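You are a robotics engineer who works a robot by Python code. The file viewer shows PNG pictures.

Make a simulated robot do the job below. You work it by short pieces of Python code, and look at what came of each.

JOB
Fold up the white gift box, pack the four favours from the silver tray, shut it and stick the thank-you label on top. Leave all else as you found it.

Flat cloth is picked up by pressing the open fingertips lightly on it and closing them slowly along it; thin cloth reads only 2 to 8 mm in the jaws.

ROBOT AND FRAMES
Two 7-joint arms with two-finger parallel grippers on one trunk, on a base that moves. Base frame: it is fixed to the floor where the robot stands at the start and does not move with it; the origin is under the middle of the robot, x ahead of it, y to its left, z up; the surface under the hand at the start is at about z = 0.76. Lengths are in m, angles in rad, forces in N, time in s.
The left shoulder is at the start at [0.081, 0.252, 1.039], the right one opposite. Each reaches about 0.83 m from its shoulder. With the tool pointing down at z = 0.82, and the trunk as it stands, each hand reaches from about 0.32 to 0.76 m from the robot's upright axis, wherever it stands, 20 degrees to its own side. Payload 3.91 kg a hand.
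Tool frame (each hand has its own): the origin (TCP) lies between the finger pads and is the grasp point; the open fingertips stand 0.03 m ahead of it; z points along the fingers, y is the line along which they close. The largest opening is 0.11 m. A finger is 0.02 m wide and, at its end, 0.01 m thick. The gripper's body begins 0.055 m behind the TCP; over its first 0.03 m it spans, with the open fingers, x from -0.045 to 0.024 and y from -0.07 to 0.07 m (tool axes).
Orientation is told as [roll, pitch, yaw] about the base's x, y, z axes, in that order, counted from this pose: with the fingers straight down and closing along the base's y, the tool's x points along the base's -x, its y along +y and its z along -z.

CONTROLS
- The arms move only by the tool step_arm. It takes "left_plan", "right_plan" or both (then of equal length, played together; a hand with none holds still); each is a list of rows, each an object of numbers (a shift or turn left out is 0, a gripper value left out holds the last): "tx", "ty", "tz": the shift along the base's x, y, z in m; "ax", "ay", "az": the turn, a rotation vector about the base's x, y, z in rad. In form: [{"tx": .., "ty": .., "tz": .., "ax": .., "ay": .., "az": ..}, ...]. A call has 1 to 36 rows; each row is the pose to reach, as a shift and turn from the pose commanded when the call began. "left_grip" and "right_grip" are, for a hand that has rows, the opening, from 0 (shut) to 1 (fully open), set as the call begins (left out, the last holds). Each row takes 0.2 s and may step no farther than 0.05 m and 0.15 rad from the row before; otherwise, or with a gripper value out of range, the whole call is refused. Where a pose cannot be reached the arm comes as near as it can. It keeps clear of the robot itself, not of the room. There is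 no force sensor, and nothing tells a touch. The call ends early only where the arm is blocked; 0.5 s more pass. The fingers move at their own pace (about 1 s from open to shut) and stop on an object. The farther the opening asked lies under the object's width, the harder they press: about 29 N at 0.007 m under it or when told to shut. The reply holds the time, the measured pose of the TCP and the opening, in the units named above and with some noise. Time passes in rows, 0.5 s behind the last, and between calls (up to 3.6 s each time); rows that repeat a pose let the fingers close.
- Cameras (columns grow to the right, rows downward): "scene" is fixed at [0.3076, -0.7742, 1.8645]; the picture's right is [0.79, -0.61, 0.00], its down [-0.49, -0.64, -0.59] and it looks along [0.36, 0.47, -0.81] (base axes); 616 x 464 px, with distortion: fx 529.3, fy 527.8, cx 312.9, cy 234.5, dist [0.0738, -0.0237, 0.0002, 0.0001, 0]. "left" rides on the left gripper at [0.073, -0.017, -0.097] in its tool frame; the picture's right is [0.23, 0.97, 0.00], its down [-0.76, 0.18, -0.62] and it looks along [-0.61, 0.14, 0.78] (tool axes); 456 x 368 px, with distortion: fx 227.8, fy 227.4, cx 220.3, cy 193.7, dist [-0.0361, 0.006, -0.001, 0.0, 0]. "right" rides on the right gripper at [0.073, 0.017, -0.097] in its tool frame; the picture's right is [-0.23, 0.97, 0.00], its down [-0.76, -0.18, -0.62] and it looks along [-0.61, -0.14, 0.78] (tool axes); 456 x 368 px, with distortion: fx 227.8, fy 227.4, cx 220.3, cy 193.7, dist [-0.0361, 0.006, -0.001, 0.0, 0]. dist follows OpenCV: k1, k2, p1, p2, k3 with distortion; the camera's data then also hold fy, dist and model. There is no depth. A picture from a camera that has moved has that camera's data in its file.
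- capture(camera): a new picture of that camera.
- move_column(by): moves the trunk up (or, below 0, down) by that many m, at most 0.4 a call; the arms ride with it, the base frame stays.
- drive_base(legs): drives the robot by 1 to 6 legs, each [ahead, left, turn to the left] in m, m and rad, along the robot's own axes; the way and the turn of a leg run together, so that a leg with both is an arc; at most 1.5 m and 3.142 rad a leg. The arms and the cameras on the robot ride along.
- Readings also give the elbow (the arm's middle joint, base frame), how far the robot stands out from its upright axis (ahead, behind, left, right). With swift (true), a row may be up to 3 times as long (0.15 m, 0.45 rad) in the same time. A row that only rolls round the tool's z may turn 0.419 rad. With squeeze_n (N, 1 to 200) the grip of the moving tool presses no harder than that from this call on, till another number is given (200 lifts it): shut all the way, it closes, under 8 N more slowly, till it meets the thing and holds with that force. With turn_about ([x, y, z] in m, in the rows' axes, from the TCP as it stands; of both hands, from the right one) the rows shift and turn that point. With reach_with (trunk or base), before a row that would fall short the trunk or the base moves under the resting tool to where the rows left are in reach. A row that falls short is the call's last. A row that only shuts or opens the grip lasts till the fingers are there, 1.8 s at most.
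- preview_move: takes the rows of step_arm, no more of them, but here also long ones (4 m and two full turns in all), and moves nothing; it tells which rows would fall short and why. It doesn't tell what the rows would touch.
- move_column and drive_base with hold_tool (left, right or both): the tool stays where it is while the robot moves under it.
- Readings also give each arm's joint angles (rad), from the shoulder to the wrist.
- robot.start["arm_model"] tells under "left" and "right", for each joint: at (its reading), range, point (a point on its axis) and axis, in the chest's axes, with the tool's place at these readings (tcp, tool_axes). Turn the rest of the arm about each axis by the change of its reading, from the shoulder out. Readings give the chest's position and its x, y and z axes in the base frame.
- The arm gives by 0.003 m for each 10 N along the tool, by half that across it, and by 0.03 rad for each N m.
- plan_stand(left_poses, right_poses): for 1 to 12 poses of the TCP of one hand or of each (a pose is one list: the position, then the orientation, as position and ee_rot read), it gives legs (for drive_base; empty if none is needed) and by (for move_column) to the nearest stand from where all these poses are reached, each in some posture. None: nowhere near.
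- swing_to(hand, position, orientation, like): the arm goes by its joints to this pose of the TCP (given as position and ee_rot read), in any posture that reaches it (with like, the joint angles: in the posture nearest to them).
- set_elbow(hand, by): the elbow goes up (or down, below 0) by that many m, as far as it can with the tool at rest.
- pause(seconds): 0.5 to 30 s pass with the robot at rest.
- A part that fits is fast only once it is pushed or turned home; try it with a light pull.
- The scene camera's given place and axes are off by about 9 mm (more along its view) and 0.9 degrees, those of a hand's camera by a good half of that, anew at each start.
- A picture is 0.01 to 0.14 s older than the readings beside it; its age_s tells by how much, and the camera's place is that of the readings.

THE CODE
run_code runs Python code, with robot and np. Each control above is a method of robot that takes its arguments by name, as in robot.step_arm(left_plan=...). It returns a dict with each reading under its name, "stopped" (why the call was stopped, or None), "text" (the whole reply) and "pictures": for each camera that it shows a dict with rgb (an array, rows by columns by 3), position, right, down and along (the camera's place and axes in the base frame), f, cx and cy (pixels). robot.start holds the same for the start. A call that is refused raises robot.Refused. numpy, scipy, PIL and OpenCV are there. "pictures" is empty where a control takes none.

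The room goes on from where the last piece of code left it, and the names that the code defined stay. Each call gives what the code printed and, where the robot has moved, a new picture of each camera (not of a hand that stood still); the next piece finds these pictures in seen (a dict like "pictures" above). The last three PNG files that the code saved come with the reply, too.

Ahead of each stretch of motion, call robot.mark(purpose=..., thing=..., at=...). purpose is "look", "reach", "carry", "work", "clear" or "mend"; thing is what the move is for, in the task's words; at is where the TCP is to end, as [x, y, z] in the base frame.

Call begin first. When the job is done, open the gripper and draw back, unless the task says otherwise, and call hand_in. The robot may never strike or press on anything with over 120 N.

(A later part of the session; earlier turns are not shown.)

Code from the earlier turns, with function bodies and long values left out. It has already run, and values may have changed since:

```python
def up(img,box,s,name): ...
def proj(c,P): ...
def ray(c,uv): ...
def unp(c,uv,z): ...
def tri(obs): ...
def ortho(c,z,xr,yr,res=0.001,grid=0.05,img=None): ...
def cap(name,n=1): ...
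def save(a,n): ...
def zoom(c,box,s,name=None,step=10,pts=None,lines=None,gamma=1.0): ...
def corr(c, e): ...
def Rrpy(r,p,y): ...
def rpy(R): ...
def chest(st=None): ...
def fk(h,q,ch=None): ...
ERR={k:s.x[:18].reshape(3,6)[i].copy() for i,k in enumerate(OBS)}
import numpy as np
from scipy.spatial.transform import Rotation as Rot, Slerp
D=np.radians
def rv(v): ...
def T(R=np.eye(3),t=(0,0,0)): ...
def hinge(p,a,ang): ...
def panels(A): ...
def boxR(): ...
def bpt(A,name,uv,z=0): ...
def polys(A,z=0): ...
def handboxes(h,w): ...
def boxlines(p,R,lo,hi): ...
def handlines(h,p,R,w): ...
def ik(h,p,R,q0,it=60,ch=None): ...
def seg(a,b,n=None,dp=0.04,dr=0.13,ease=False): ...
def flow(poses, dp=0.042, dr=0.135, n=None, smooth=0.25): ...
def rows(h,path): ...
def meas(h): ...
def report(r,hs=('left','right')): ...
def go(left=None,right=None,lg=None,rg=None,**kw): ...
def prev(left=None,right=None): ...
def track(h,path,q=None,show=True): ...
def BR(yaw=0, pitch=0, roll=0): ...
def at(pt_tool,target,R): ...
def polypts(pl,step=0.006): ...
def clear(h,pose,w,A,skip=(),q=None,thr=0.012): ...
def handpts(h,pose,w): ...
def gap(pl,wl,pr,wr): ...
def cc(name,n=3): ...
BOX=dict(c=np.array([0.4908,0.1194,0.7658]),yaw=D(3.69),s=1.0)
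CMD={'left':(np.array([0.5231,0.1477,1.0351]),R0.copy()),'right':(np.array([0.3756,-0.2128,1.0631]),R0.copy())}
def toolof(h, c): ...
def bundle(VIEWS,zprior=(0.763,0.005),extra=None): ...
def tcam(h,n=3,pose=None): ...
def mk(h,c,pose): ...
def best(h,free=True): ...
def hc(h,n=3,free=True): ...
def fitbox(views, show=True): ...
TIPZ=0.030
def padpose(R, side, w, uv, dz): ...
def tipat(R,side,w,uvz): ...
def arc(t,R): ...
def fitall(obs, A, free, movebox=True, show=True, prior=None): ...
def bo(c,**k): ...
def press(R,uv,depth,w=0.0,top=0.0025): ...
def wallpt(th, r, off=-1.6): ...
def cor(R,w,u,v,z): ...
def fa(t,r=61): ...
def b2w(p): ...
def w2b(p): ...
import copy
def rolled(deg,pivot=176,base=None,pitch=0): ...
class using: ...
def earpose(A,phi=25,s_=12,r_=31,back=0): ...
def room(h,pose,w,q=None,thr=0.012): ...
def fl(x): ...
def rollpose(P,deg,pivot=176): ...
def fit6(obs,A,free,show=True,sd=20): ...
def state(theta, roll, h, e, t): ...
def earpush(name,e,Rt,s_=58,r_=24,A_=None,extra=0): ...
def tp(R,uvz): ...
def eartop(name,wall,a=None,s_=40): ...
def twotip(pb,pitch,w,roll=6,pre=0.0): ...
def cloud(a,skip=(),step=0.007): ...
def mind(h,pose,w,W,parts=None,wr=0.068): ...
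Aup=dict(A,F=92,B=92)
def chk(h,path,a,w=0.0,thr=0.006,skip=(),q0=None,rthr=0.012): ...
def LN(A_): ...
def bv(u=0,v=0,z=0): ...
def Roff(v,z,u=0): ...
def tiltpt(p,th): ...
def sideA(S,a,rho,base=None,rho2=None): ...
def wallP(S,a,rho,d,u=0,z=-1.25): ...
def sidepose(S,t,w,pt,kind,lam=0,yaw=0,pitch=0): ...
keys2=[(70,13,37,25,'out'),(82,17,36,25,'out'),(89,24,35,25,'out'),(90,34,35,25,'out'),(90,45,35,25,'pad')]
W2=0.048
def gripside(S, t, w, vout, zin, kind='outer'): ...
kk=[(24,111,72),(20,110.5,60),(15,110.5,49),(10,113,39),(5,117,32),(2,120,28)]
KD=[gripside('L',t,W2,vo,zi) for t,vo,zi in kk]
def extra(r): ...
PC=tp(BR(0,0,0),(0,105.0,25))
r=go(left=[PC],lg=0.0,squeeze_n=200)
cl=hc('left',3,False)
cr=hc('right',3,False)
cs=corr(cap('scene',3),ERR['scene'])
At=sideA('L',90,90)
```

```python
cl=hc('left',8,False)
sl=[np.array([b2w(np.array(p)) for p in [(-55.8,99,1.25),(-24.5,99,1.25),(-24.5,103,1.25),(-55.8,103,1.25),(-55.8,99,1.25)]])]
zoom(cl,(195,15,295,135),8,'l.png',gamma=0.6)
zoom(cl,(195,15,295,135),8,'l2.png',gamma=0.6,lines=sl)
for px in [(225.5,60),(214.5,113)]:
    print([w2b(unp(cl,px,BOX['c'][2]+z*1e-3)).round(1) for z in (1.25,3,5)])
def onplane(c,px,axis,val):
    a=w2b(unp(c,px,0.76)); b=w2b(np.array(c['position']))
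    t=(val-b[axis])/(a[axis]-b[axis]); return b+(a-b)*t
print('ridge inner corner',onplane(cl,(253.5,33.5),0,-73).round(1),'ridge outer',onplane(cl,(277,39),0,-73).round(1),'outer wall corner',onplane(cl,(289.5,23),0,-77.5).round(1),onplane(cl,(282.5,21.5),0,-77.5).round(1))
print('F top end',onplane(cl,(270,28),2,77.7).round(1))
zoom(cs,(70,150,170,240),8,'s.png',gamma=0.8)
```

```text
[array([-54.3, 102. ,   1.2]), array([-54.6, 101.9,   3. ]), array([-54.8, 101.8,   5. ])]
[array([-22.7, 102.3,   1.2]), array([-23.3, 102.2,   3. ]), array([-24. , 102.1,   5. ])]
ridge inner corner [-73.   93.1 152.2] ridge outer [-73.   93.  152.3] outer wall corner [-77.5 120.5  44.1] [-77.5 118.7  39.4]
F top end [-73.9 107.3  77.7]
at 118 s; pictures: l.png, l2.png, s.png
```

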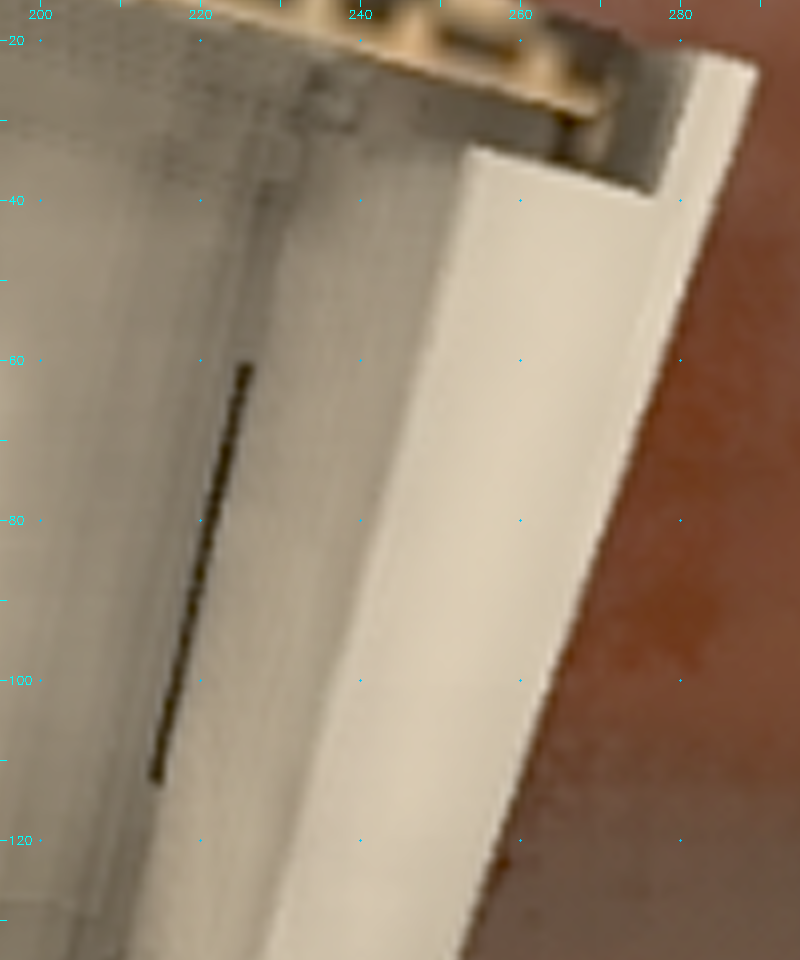

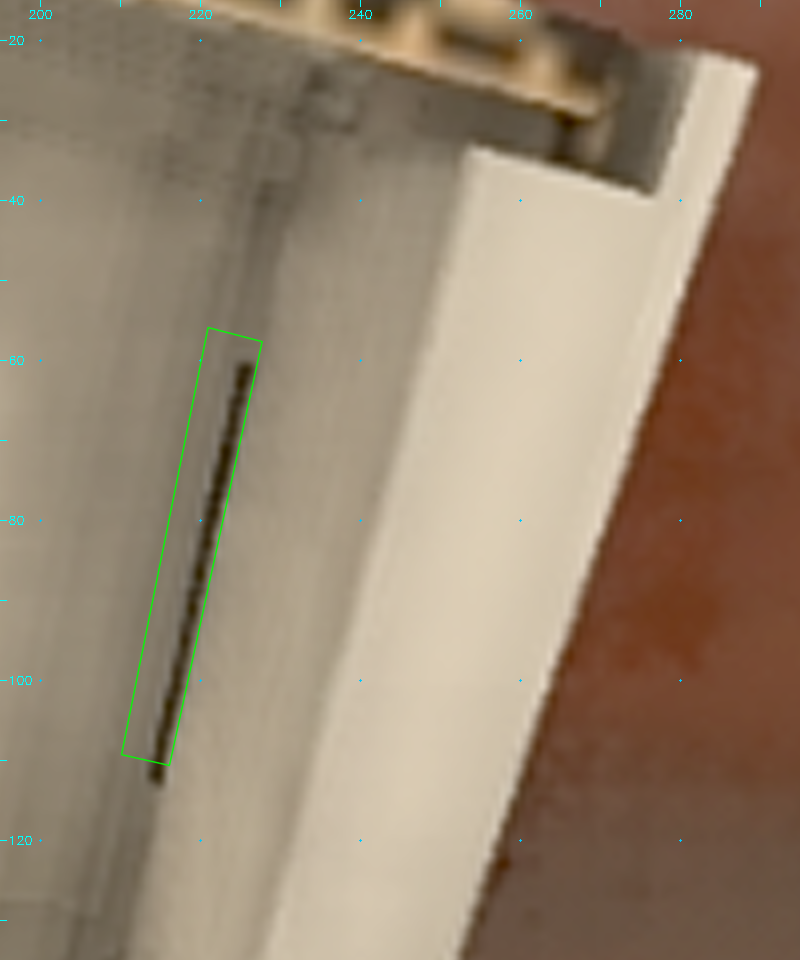

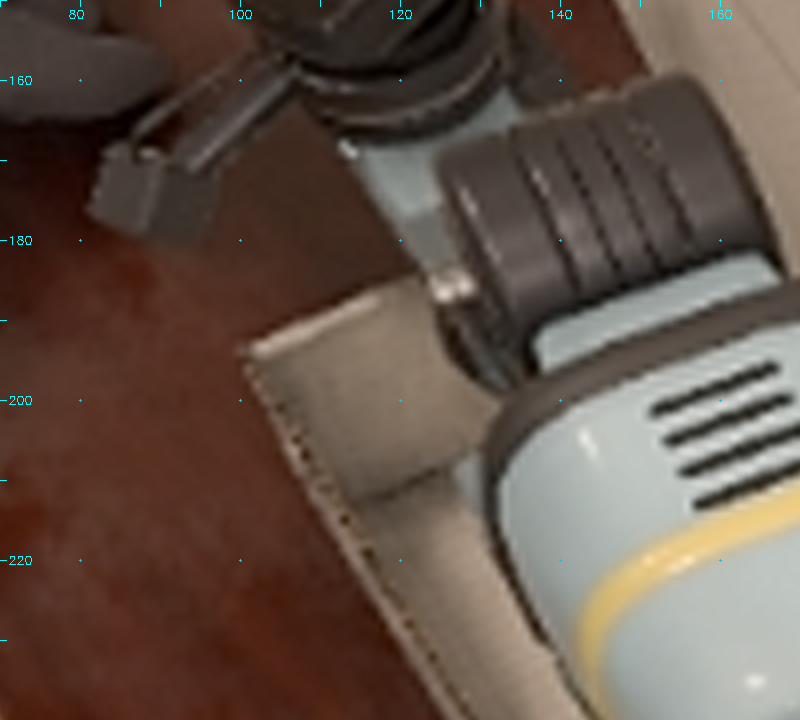

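```python
PCd=(PC[0]+bv(0,1.0,-6),PC[1])
robot.mark(purpose="work",thing="tabs of the left inner wall",at=PCd[0].tolist())
r=go(left=seg(CMD['left'],PCd,n=2)); print(extra(r))
cl2=hc('left',8,False)
zoom(cl2,(195,15,295,135),8,'l.png',gamma=0.6)
```

```text
left t 119.0 pos [0.486  0.2333 0.8199] err mm [0.4 1.  8.8] rot err deg [ 0.2 -0.1 -0. ] w 0.0089 q [2.084, 0.876, -1.602, 1.95, 1.501, -1.515, 1.045]
right t 119.0 pos [0.4802 0.0318 0.8646] err mm [1.6 2.2 9.5] rot err deg [ 0.8 -0.3  0.2] w 0.0746 q [2.098, 0.206, -1.489, 1.649, -1.606, 1.529, -0.124]
["left joints allow a turn about the tool's z of: [4.014, -1.92]"]
['t: 119.0']
at 119 s; pictures: scene, l.png
```

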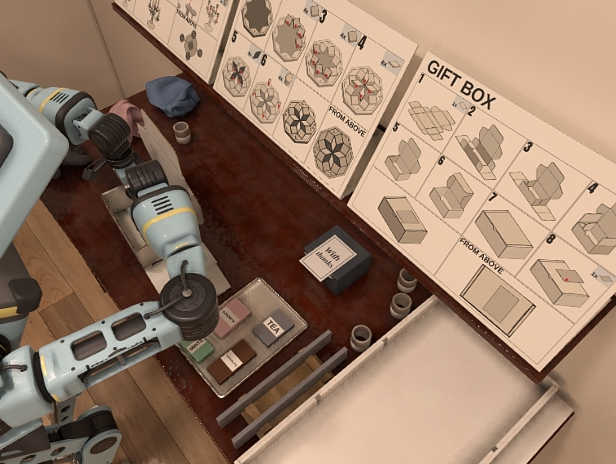

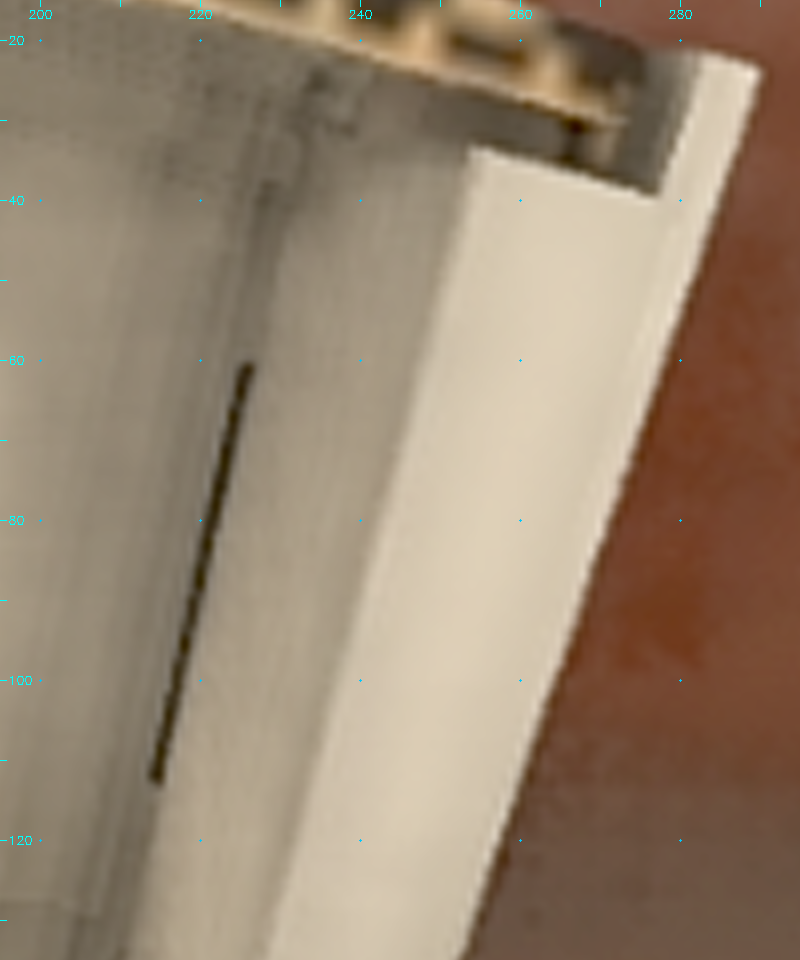

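```python
PC2=(np.array([0.4856,0.2333,0.8185]),PC[1])
robot.mark(purpose="work",thing="tabs of the left inner wall (check that they hold)",at=PC2[0].tolist())
r=go(left=[PC2],lg=0.022/0.11); print(extra(r))
cl=hc('left',8,False)
zoom(cl,(0,0,456,368),2,'l0.png')
zoom(cl,(195,15,295,135),8,'l.png',gamma=0.6)
```

```text
left t 120.4 pos [0.4846 0.2337 0.8177] err mm [-1.   0.4 -0.8] rot err deg [ 0.2 -0.1 -0. ] w 0.0215 q [2.082, 0.878, -1.6, 1.955, 1.497, -1.513, 1.049]
right t 120.4 pos [0.4802 0.0317 0.8646] err mm [1.6 2.1 9.5] rot err deg [ 0.7 -0.2  0.2] w 0.0746 q [2.1, 0.208, -1.489, 1.651, -1.604, 1.531, -0.122]
["left joints allow a turn about the tool's z of: [4.014, -1.92]"]
['t: 120.4']
at 120 s; pictures: scene, left, l0.png, l.png
```

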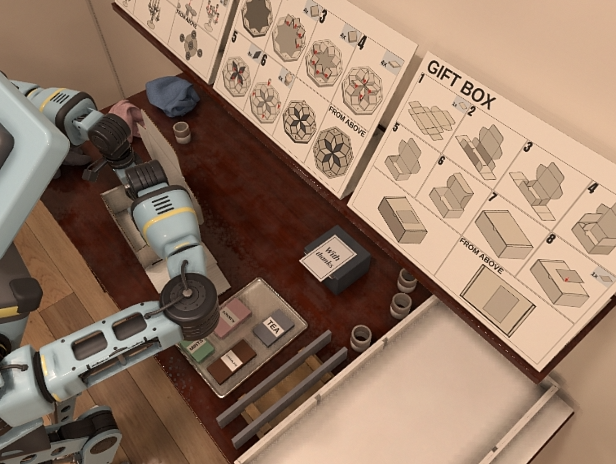

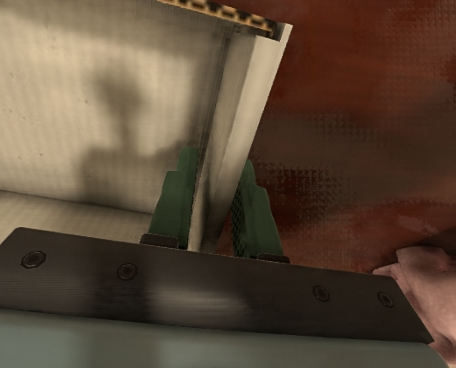

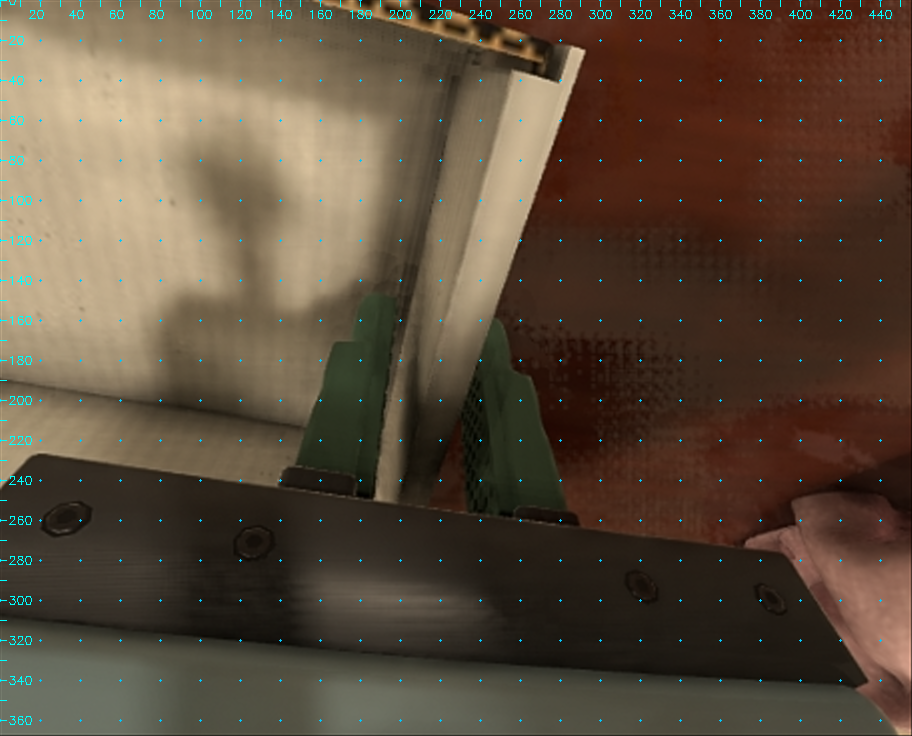

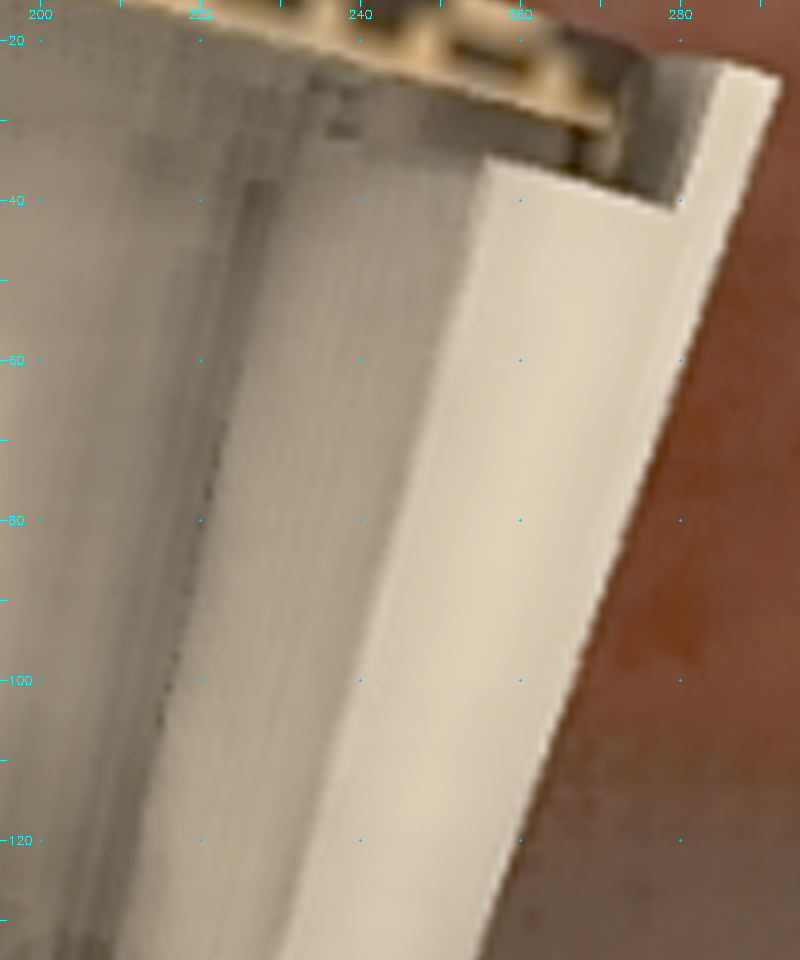

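```python
Aup.update(oL=90,rL=90,iL=90,eBL=90,eFL=90)
pr1=[Roff(15,-1.5),Roff(6,3),Roff(-3,9),Roff(-16,24,-5),Roff(-34,34,-14)]
robot.mark(purpose="clear",thing="right ears of the gift box",at=pr1[-1][0].tolist())
r=go(left=[PC2]*len(pr1),right=pr1,lg=0.0,squeeze_n=200); print(extra(r))
cl=hc('left',4,False); cr=hc('right',4,False); cs=corr(cap('scene',3),ERR['scene'])
Aup.update(eBR=84,eFR=84,F=88.5,B=88.5)
zoom(cl,(0,0,456,368),2,'l.png',lines=LN(Aup))
zoom(cr,(0,0,456,368),2,'r.png',lines=LN(Aup))
zoom(cs,(60,100,280,340),4,'s.png',lines=LN(Aup))
```

```text
left t 122.4 pos [0.4847 0.2336 0.8181] err mm [-0.9  0.3 -0.4] rot err deg [-0.  -0.1  0. ] w 0.009 q [2.082, 0.881, -1.599, 1.958, 1.497, -1.511, 1.052]
right t 122.4 pos [ 0.4652 -0.0239  0.8925] err mm [1.7 0.1 0.1] rot err deg [0.1 0.1 0.2] w 0.0758 q [2.135, 0.367, -1.443, 1.824, -1.543, 1.587, -0.103]
["left joints allow a turn about the tool's z of: [4.014, -1.92]", "right joints allow a turn about the tool's z of: [3.142, -2.793]"]
['t: 122.4']
at 122 s; pictures: scene, right, left, l.png, r.png, s.png
```

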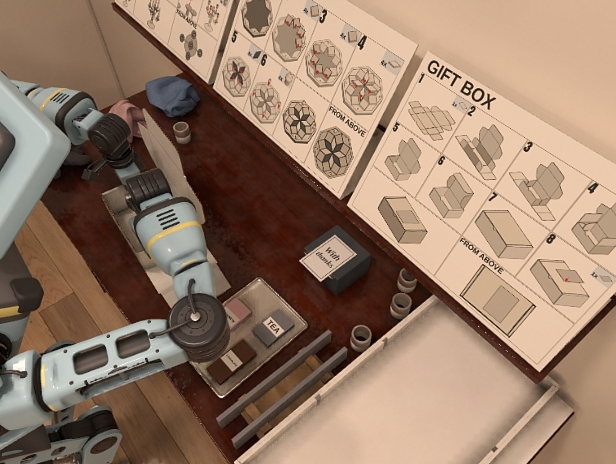

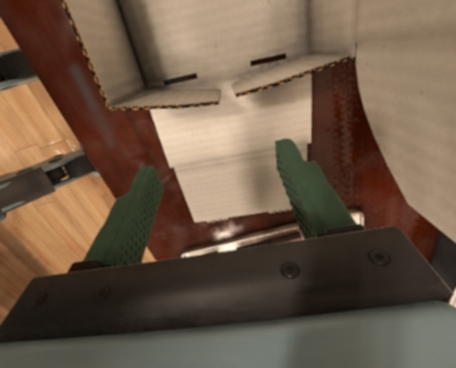

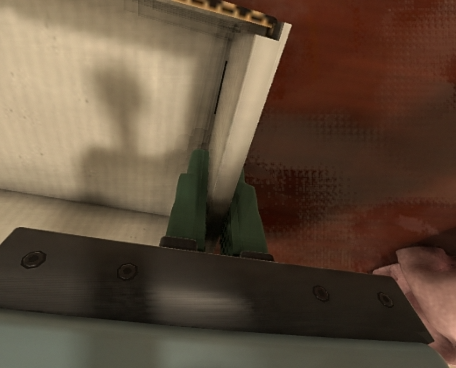

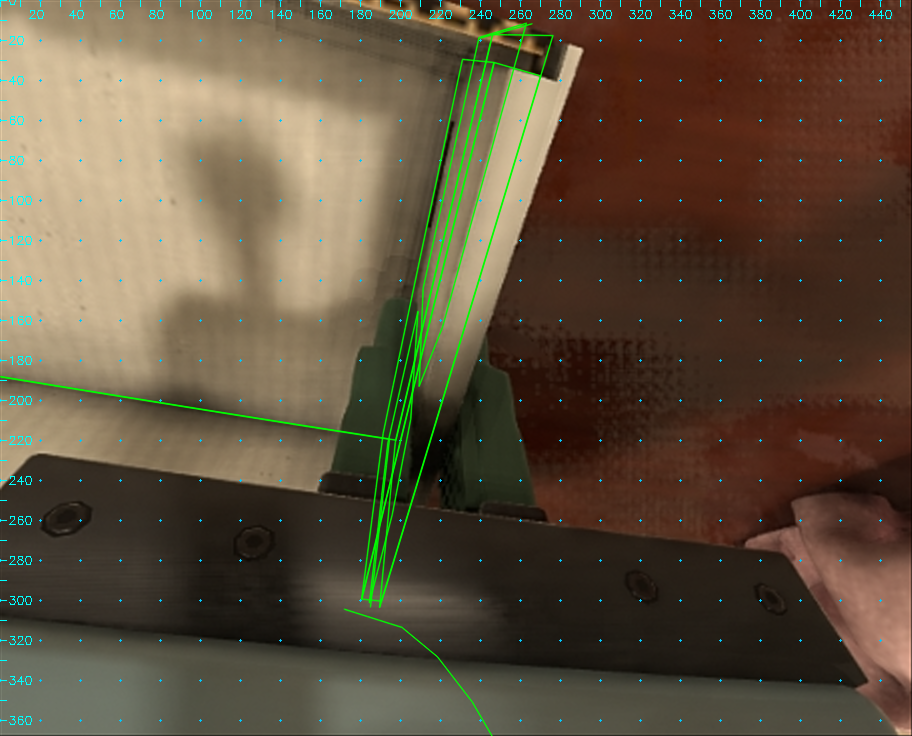

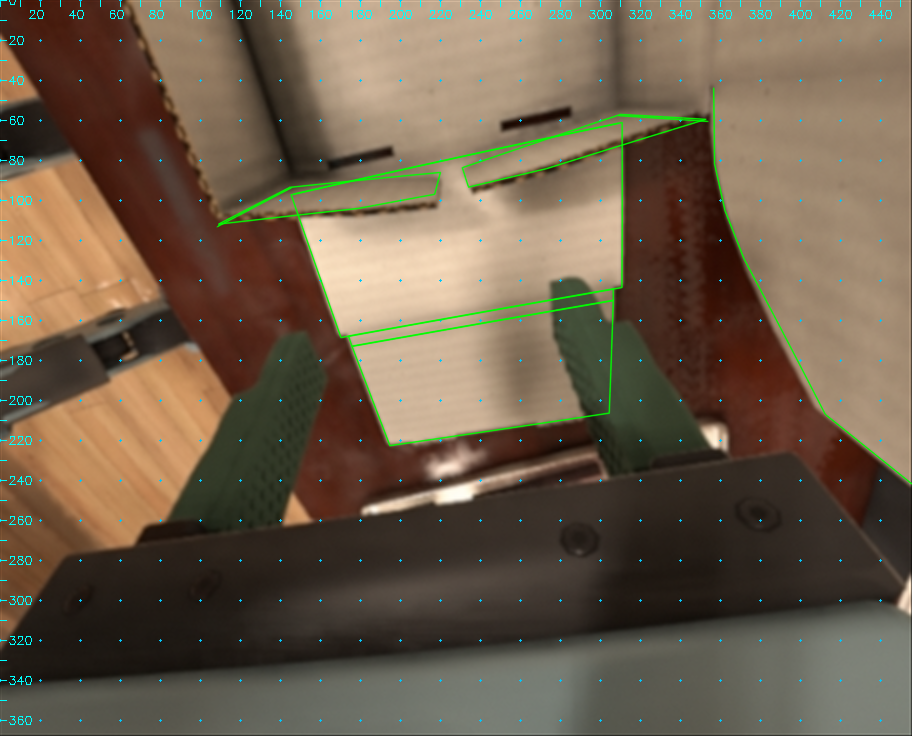

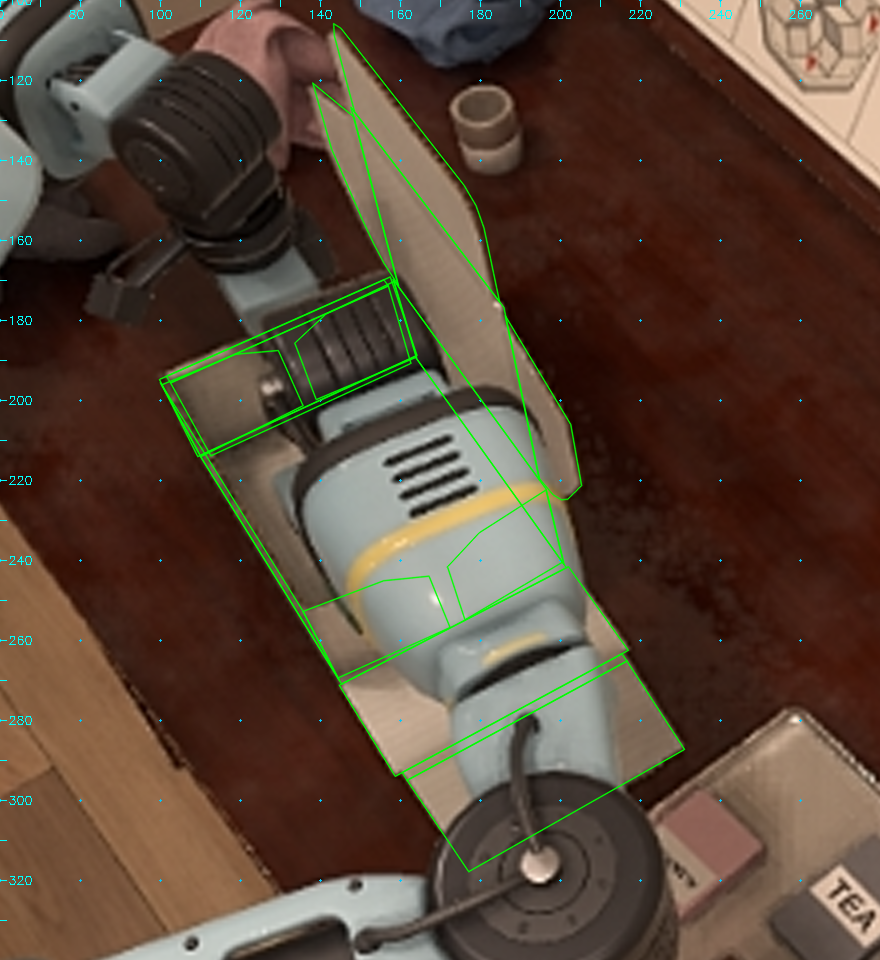

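```python
ob=bo(cr,sRf0=(164.5,82.3),sRf1=(196,75.3),sRb0=(250.5,62.7),sRb1=(285.3,55.5),iRf=(194.5,222),nRf=(169.5,167),nRb=(311.5,143.5))
ob+=[(cl,'base',(-55.8,99.8,1.25),(225.7,60.5)),(cl,'base',(-24.5,99.8,1.25),(214.7,113.5)),(cr,'F',(-152,-104.5,0),(110.5,108.5)),(cr,'B',(152,-104.5,0),(351,57.5)),(cs,'dL',(272.7,166.5,0),(138,121))]
o=fitall(ob,Aup,['F','B','lid'])
Aup.update(F=o['F'],B=o['B'],lid=o['lid'],eFR=80,eBR=83)
BOXF=copy.deepcopy(BOX)
def tiltL(th):
    piv=b2w(np.array([0,109,-1.2])); Rw=Rot.from_rotvec(-boxR()[:,0]*D(th)).as_matrix()
    return piv,Rw
def tpose(P,th):
    piv,Rw=tiltL(th); return (piv+Rw@(P[0]-piv),Rw@P[1])
def tpt(p,th):
    piv,Rw=tiltL(th); return piv+Rw@(p-piv)
TH=15
E0=tpt(b2w(np.array([0,-267.3,-1.25])),TH); print(w2b(E0).round(1))
K0r=sidepose('R',25,W2,E0,'face',36)
waitR=(K0r[0]+bv(0,-22,4),K0r[1])
print(w2b(K0r[0]+K0r[1][:,2]*TIPZ).round(1),fl(room('right',K0r,W2,thr=0.03)),fl(room('right',waitR,W2,thr=0.03)))
way=[CMD['right'],tp(BR(-68,0,10),(-26,-185,102)),tp(BR(-35,0,17),(-22,-250,95)),tp(BR(-10,0,23),(-6,-298,72)),waitR]
pR=flow(way,n=14,smooth=0.15)
for P_ in pR: print(w2b(P_[0]+P_[1][:,2]*TIPZ).round(1), fl(clear('right',P_,0.06,Aup,thr=0.012)), fl(room('right',P_,W2)))
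q=track('right',pR)
pLt=[PC2]*8+[tpose(PC2,x) for x in (1.5,4,7.5,11,13.5,15)]
print(robot.preview_move(left_plan=rows('left',pLt),right_plan=rows('right',pR))['text'])
```

```text
box [0.483  0.1274] -1.79 {'F': np.float64(89.9), 'B': np.float64(89.5), 'lid': np.float64(-2.5)} res [-1.  -0.   0.3 -0.5 -0.4  0.1  0.7 -0.3 -0.5  0.2 -0.1  0.7 -0.5 -0.8
 -1.   0.2 -1.4 -0.1 -0.1 -0.4 -0.2 -0.8 -0.3 -0.9]
[   0.  -254.5   96.1]
[   0.  -273.6   47.8] [('tray', 'hand', 17.0)] [('tray', 'hand', 21.0)]
[ -16.7 -154.6  100.2] [] []
[ -20.5 -167.2  101. ] [] []
[ -24.4 -179.9  101.7] [] []
[ -25.4 -193.2  101.1] [] []
[ -24.4 -206.9   99.6] [] []
[ -23.5 -220.6   98.1] [] []
[ -22.8 -234.3   96.6] [] []
[ -21.9 -248.    95. ] [] []
[ -18.  -261.5   89.5] [] []
[ -13.5 -274.9   83. ] [] []
[  -9.1 -288.3   76.6] [] []
[  -4.8 -297.2   67.9] [] []
[  -1.5 -296.    56.7] [] []
[   0.  -295.4   51.8] [] []
right ik worst 0.0 q [ 1.86  0.97 -1.31  2.02 -1.49  1.28 -2.11] elbow [ 0.286 -0.51   0.991]
every row is in reach
at 122 s; pictures: scene
```

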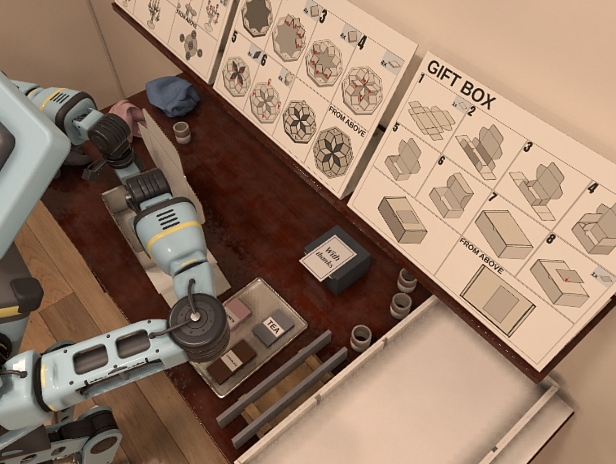

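```python
pLt=[PC2]*9+[tpose(PC2,x) for x in (1.5,4,7.5,11,13.5,15)]
pR2=pR+[waitR]
robot.mark(purpose="reach",thing="right side flap of the gift box",at=waitR[0].tolist())
r=go(left=pLt,right=pR2,rg=W2/0.11); print(extra(r))
cl=hc('left',4,False); cr=hc('right',4,False); cs=corr(cap('scene',3),ERR['scene'])
LT=[np.array([tpt(p,TH) for p in l]) for l in LN(Aup)]
zoom(cr,(0,0,456,368),2,'r.png',lines=LT)
zoom(cs,(60,80,280,340),4,'s.png',lines=LT)
```

```text
left t 125.7 pos [0.4855 0.2482 0.8175] err mm [-0.6 -0.2 -0. ] rot err deg [ 0.2 -0.2  0.2] w 0.009 q [1.998, 1.028, -1.511, 1.939, 1.637, -1.333, 0.86]
right t 125.7 pos [ 0.4724 -0.1834  0.8419] err mm [-0.9 -0.6  0.6] rot err deg [ 0.1 -0.2  0. ] w 0.0478 q [1.852, 0.967, -1.299, 2.021, -1.497, 1.281, -2.11]
["left joints allow a turn about the tool's z of: [3.84, -2.094]", "right joints allow a turn about the tool's z of: [5.061, -0.873]"]
['t: 125.7']
at 126 s; pictures: scene, right, left, r.png, s.png
```

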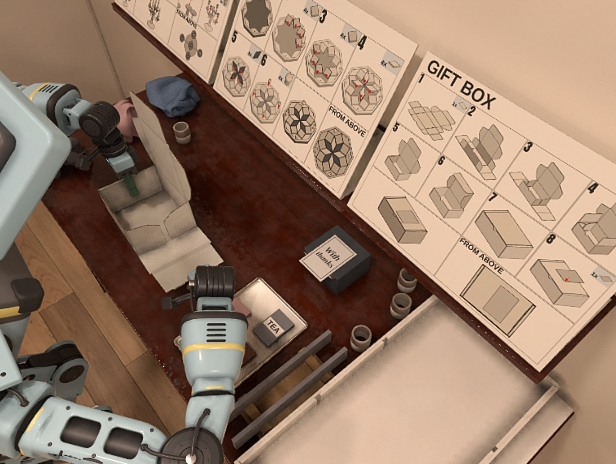

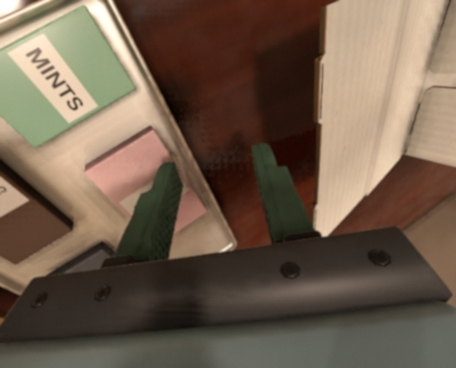

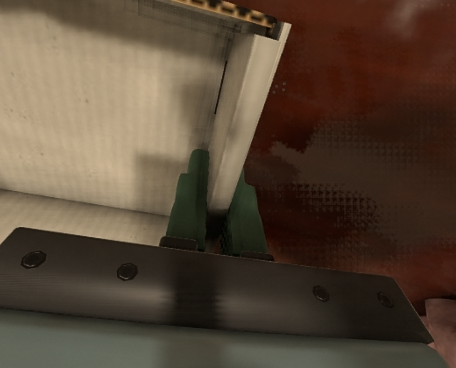

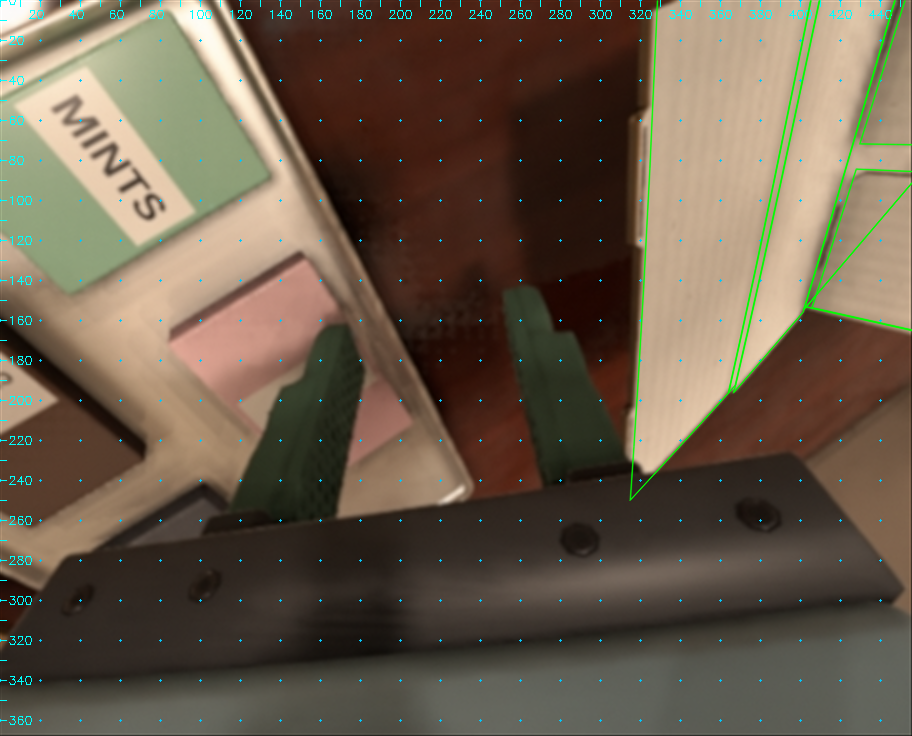

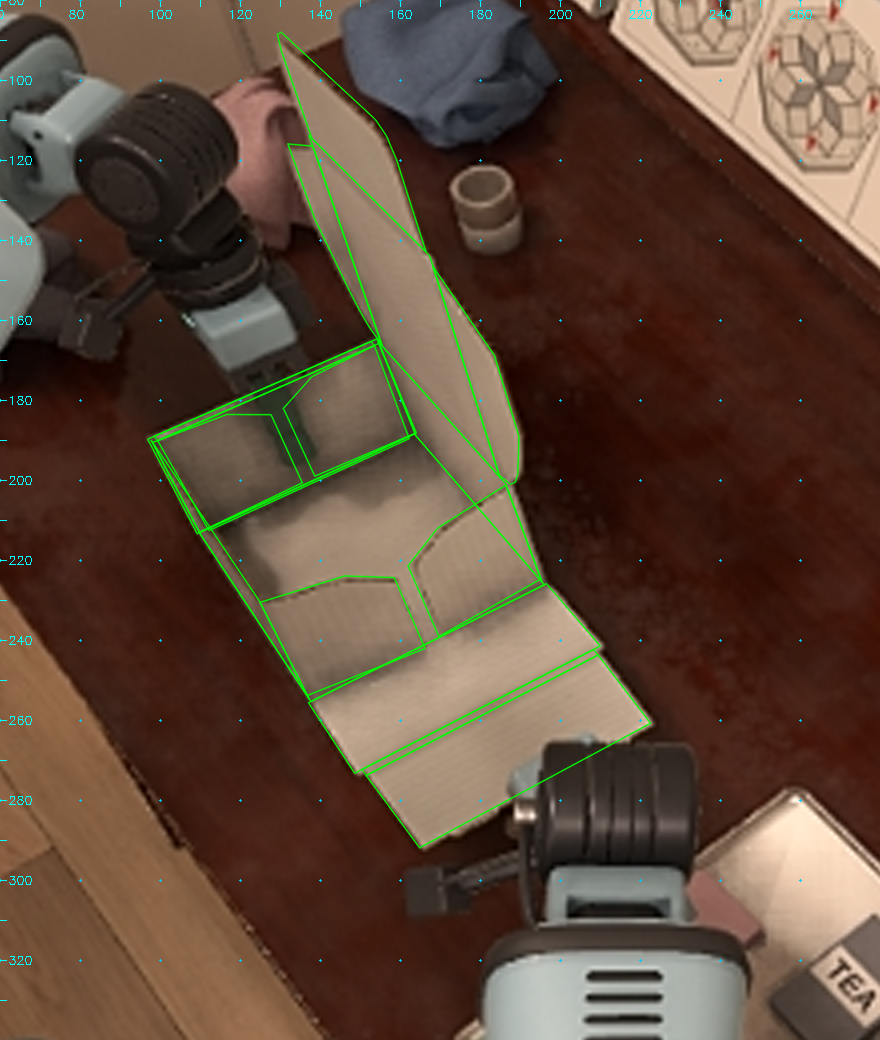

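```python
crF1=cr
Kr=[K0r,sidepose('R',25,W2,wallP('R',36,6,75),'face',36),sidepose('R',25,W2,wallP('R',48,8,75),'face',36)]
K3r=[sidepose('R',t,W2,wallP('R',a,rho,d),k) for a,rho,d,t,k in keys2]
pa=[K0r]+seg(K0r,Kr[1],n=4)+flow([Kr[1],Kr[2]]+K3r,n=10,smooth=0.08)
pl_=[tpose(PC2,x) for x in (15,12,8,4,1)]+[PC2]*10
for P_,Q_ in zip(pa,pl_): print(w2b(P_[0]+P_[1][:,2]*TIPZ).round(1),fl(clear('right',P_,W2,Aup,skip=('oR','rR','iR','eFR','eBR'))),fl(room('right',P_,W2)),gap(Q_,0.009,P_,W2))
t_=robot.preview_move(left_plan=rows('left',pl_),right_plan=rows('right',pa))['text']; print(t_)
assert 'every row is in reach' in t_
robot.mark(purpose="work",thing="right side wall of the gift box",at=pa[-1][0].tolist())
r=go(left=pl_,right=pa); print(extra(r))
cl=hc('left',4,False); cr=hc('right',4,False); cs=corr(cap('scene',3),ERR['scene'])
At=sideA('R',90,45)
zoom(cr,(0,0,456,368),2,'r.png',lines=LN(At))
zoom(cs,(60,80,280,340),4,'s.png',lines=LN(At))
```

```text
[   0.  -273.6   47.8] [] [] 317.0
[   0.  -266.6   50. ] [] [] 303.9
[   0.  -259.7   52.2] [] [] 287.9
[  -0.  -252.8   54.4] [] [] 272.1
[   0.  -245.9   56.6] [] [] 258.2
[   0.  -237.4   63.9] [] [] 246.6
[   0.  -222.    77.1] [] [] 229.7
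[  -0.  -203.7   86.7] [] [] 210.7
[  -0.  -183.8   94.3] [] [] 190.4
[  -0.  -163.9  101.3] [] [] 170.4
[  -0.  -143.2  102. ] [] [] 149.5
[   0.  -123.3   98.2] [] [] 129.4
[  -0.  -107.2   88. ] [] [] 113.5
[ -0.  -95.5  77.6] [] [] 103.2
[  0.  -89.8  73.3] [] [] 98.5
every row is in reach
left t 129.0 pos [0.4842 0.2345 0.8186] err mm [-1.4  1.2  0.1] rot err deg [ 0.1 -0.1  0.2] w 0.009 q [2.093, 0.883, -1.606, 1.96, 1.503, -1.511, 1.054]
right t 129.0 pos [0.4811 0.0245 0.8641] err mm [1.4 0.2 1.2] rot err deg [ 0.2 -0.2  0. ] w 0.0478 q [1.976, 0.389, -1.386, 1.813, -1.644, 1.288, -1.716]
["left joints allow a turn about the tool's z of: [4.014, -1.92]", "right joints allow a turn about the tool's z of: [4.712, -1.222]"]
['t: 129.0']
at 129 s; pictures: scene, right, left, r.png, s.png
```

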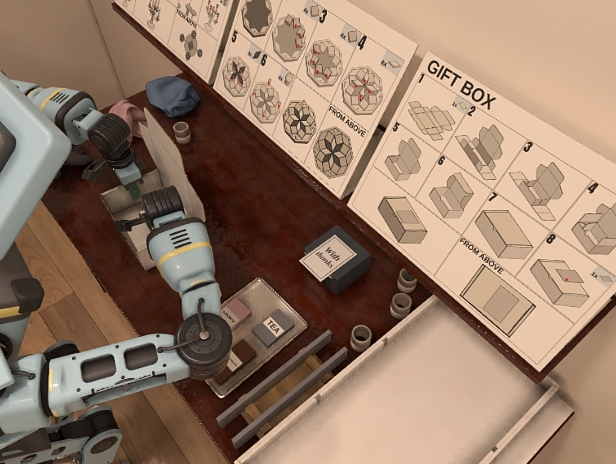

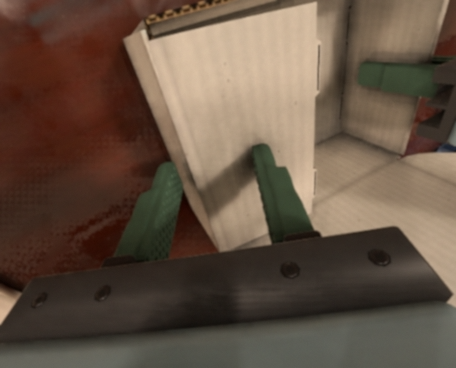

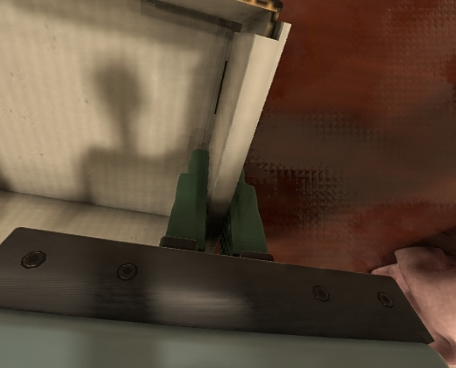

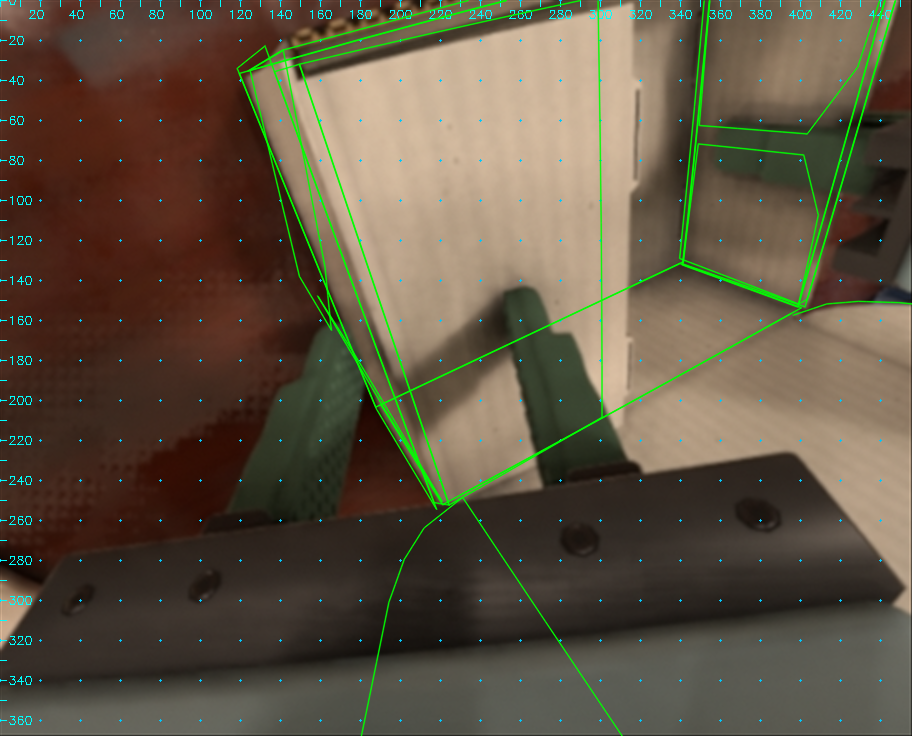

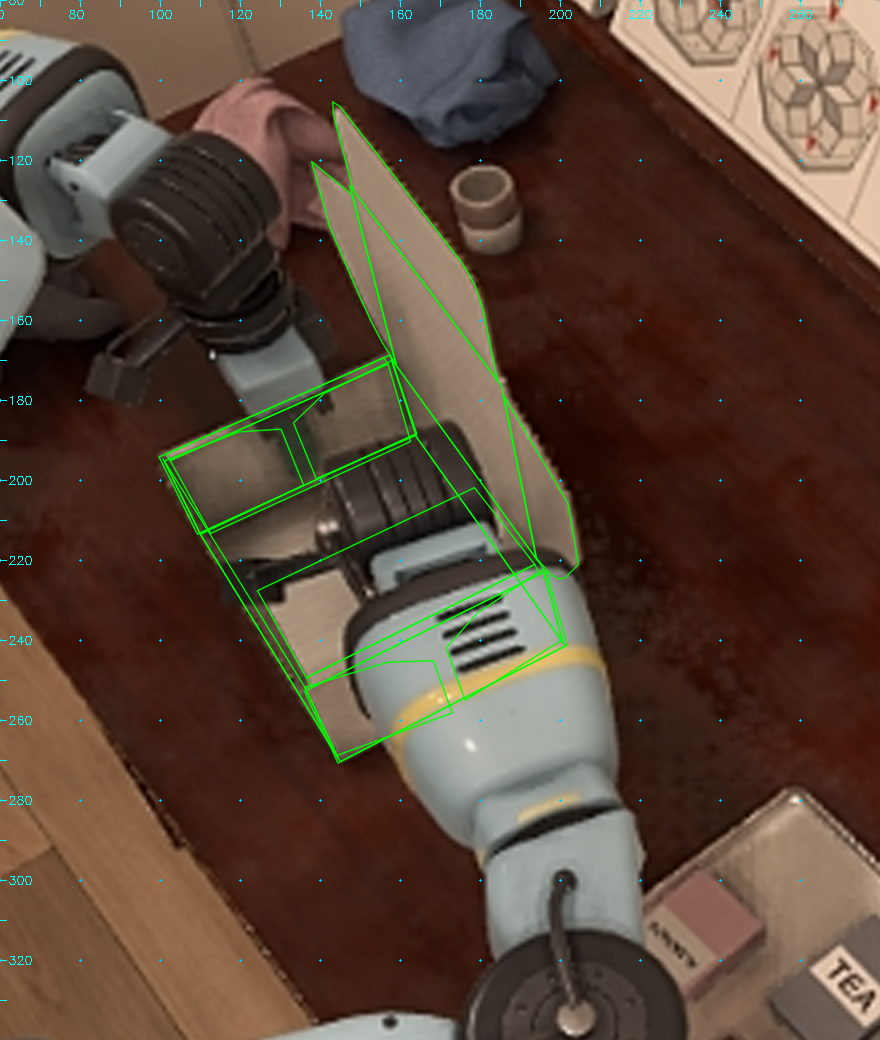

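```python
BOX['c']=BOX['c']+np.array([0,0.001,0])
KDr=[gripside('R',t,W2,vo,zi) for t,vo,zi in kk]
print([gap(PC2,0.009,P_,W2) for P_ in KDr])
robot.mark(purpose="work",thing="right inner wall of the gift box",at=KDr[-1][0].tolist())
r=go(right=KDr); print(extra(r))
cr=hc('right',4,False)
zoom(cr,(0,0,456,368),2,'r.png',lines=LN(sideA('R',90,75)))
```

```text
[np.float64(96.8), np.float64(87.9), np.float64(77.1), np.float64(70.6), np.float64(66.2), np.float64(64.6)]
left t 130.6 pos [0.4843 0.2343 0.8182] err mm [-1.3  1.  -0.3] rot err deg [-0.1 -0.1  0.1] w 0.009 q [2.093, 0.883, -1.604, 1.96, 1.503, -1.508, 1.054]
right t 130.6 pos [0.4805 0.0312 0.8183] err mm [ 0.6  0.4 -1. ] rot err deg [ 0.  -0.2  0.1] w 0.0482 q [2.053, 0.162, -1.555, 1.609, -1.667, 1.541, -1.667]
["right joints allow a turn about the tool's z of: [4.712, -1.222]"]
['t: 130.6']
at 131 s; pictures: scene, right, r.png
```

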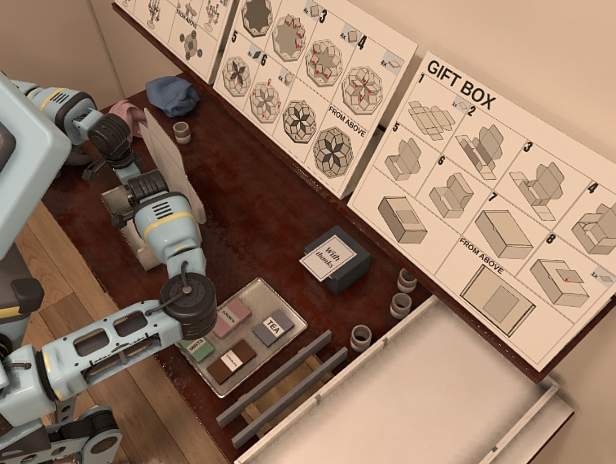

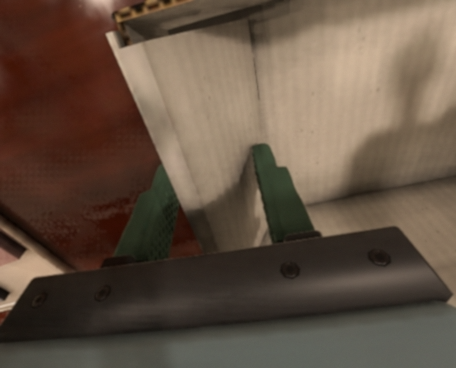

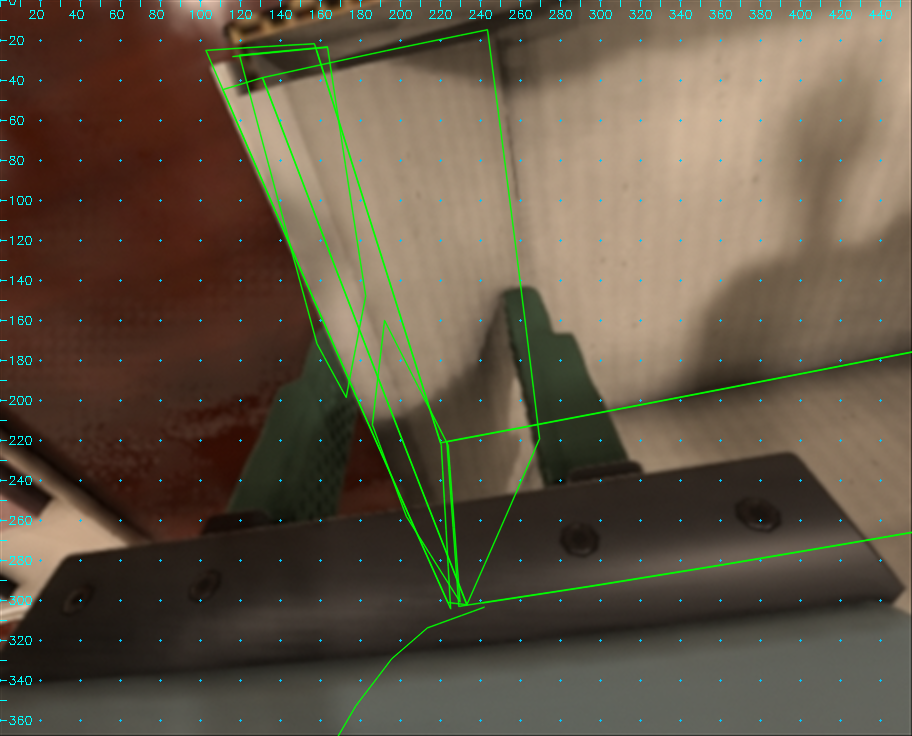

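```python
PCr=tp(BR(0,0,0),(0,-104.8,25))
robot.mark(purpose="work",thing="right inner wall of the gift box",at=PCr[0].tolist())
r=go(right=seg(CMD['right'],PCr,n=2),rg=0.034/0.11); print(extra(r))
r=go(right=[PCr],rg=0.0,squeeze_n=200); print(extra(r))
cr=hc('right',8,False)
zoom(cr,(0,0,456,368),2,'r.png',lines=LN(sideA('R',90,90)))
zoom(cr,(130,15,230,135),8,'r2.png',gamma=0.6)
```

```text
left t 131.4 pos [0.4842 0.2319 0.8189] err mm [-1.4 -1.4  0.4] rot err deg [-0.1 -0.1 -0. ] w 0.009 q [2.093, 0.88, -1.606, 1.962, 1.503, -1.508, 1.056]
right t 131.4 pos [0.4795 0.0246 0.8173] err mm [-0.2  1.8  0.2] rot err deg [0.8 0.1 0.2] w 0.0351 q [2.056, 0.171, -1.562, 1.614, -1.665, 1.553, -1.67]
["right joints allow a turn about the tool's z of: [4.712, -1.222]"]
['t: 131.4']
left t 132.3 pos [0.4841 0.233  0.8168] err mm [-1.5 -0.3 -1.7] rot err deg [-0.1 -0.1 -0. ] w 0.009 q [2.093, 0.881, -1.606, 1.96, 1.504, -1.508, 1.052]
right t 132.3 pos [0.4805 0.0231 0.8195] err mm [0.8 0.3 2.4] rot err deg [ 0.1 -0.1  0.2] w 0.0088 q [2.059, 0.169, -1.562, 1.614, -1.662, 1.564, -1.67]
["right joints allow a turn about the tool's z of: [4.712, -1.222]"]
['t: 132.3']
at 132 s; pictures: scene, right, r.png, r2.png
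```

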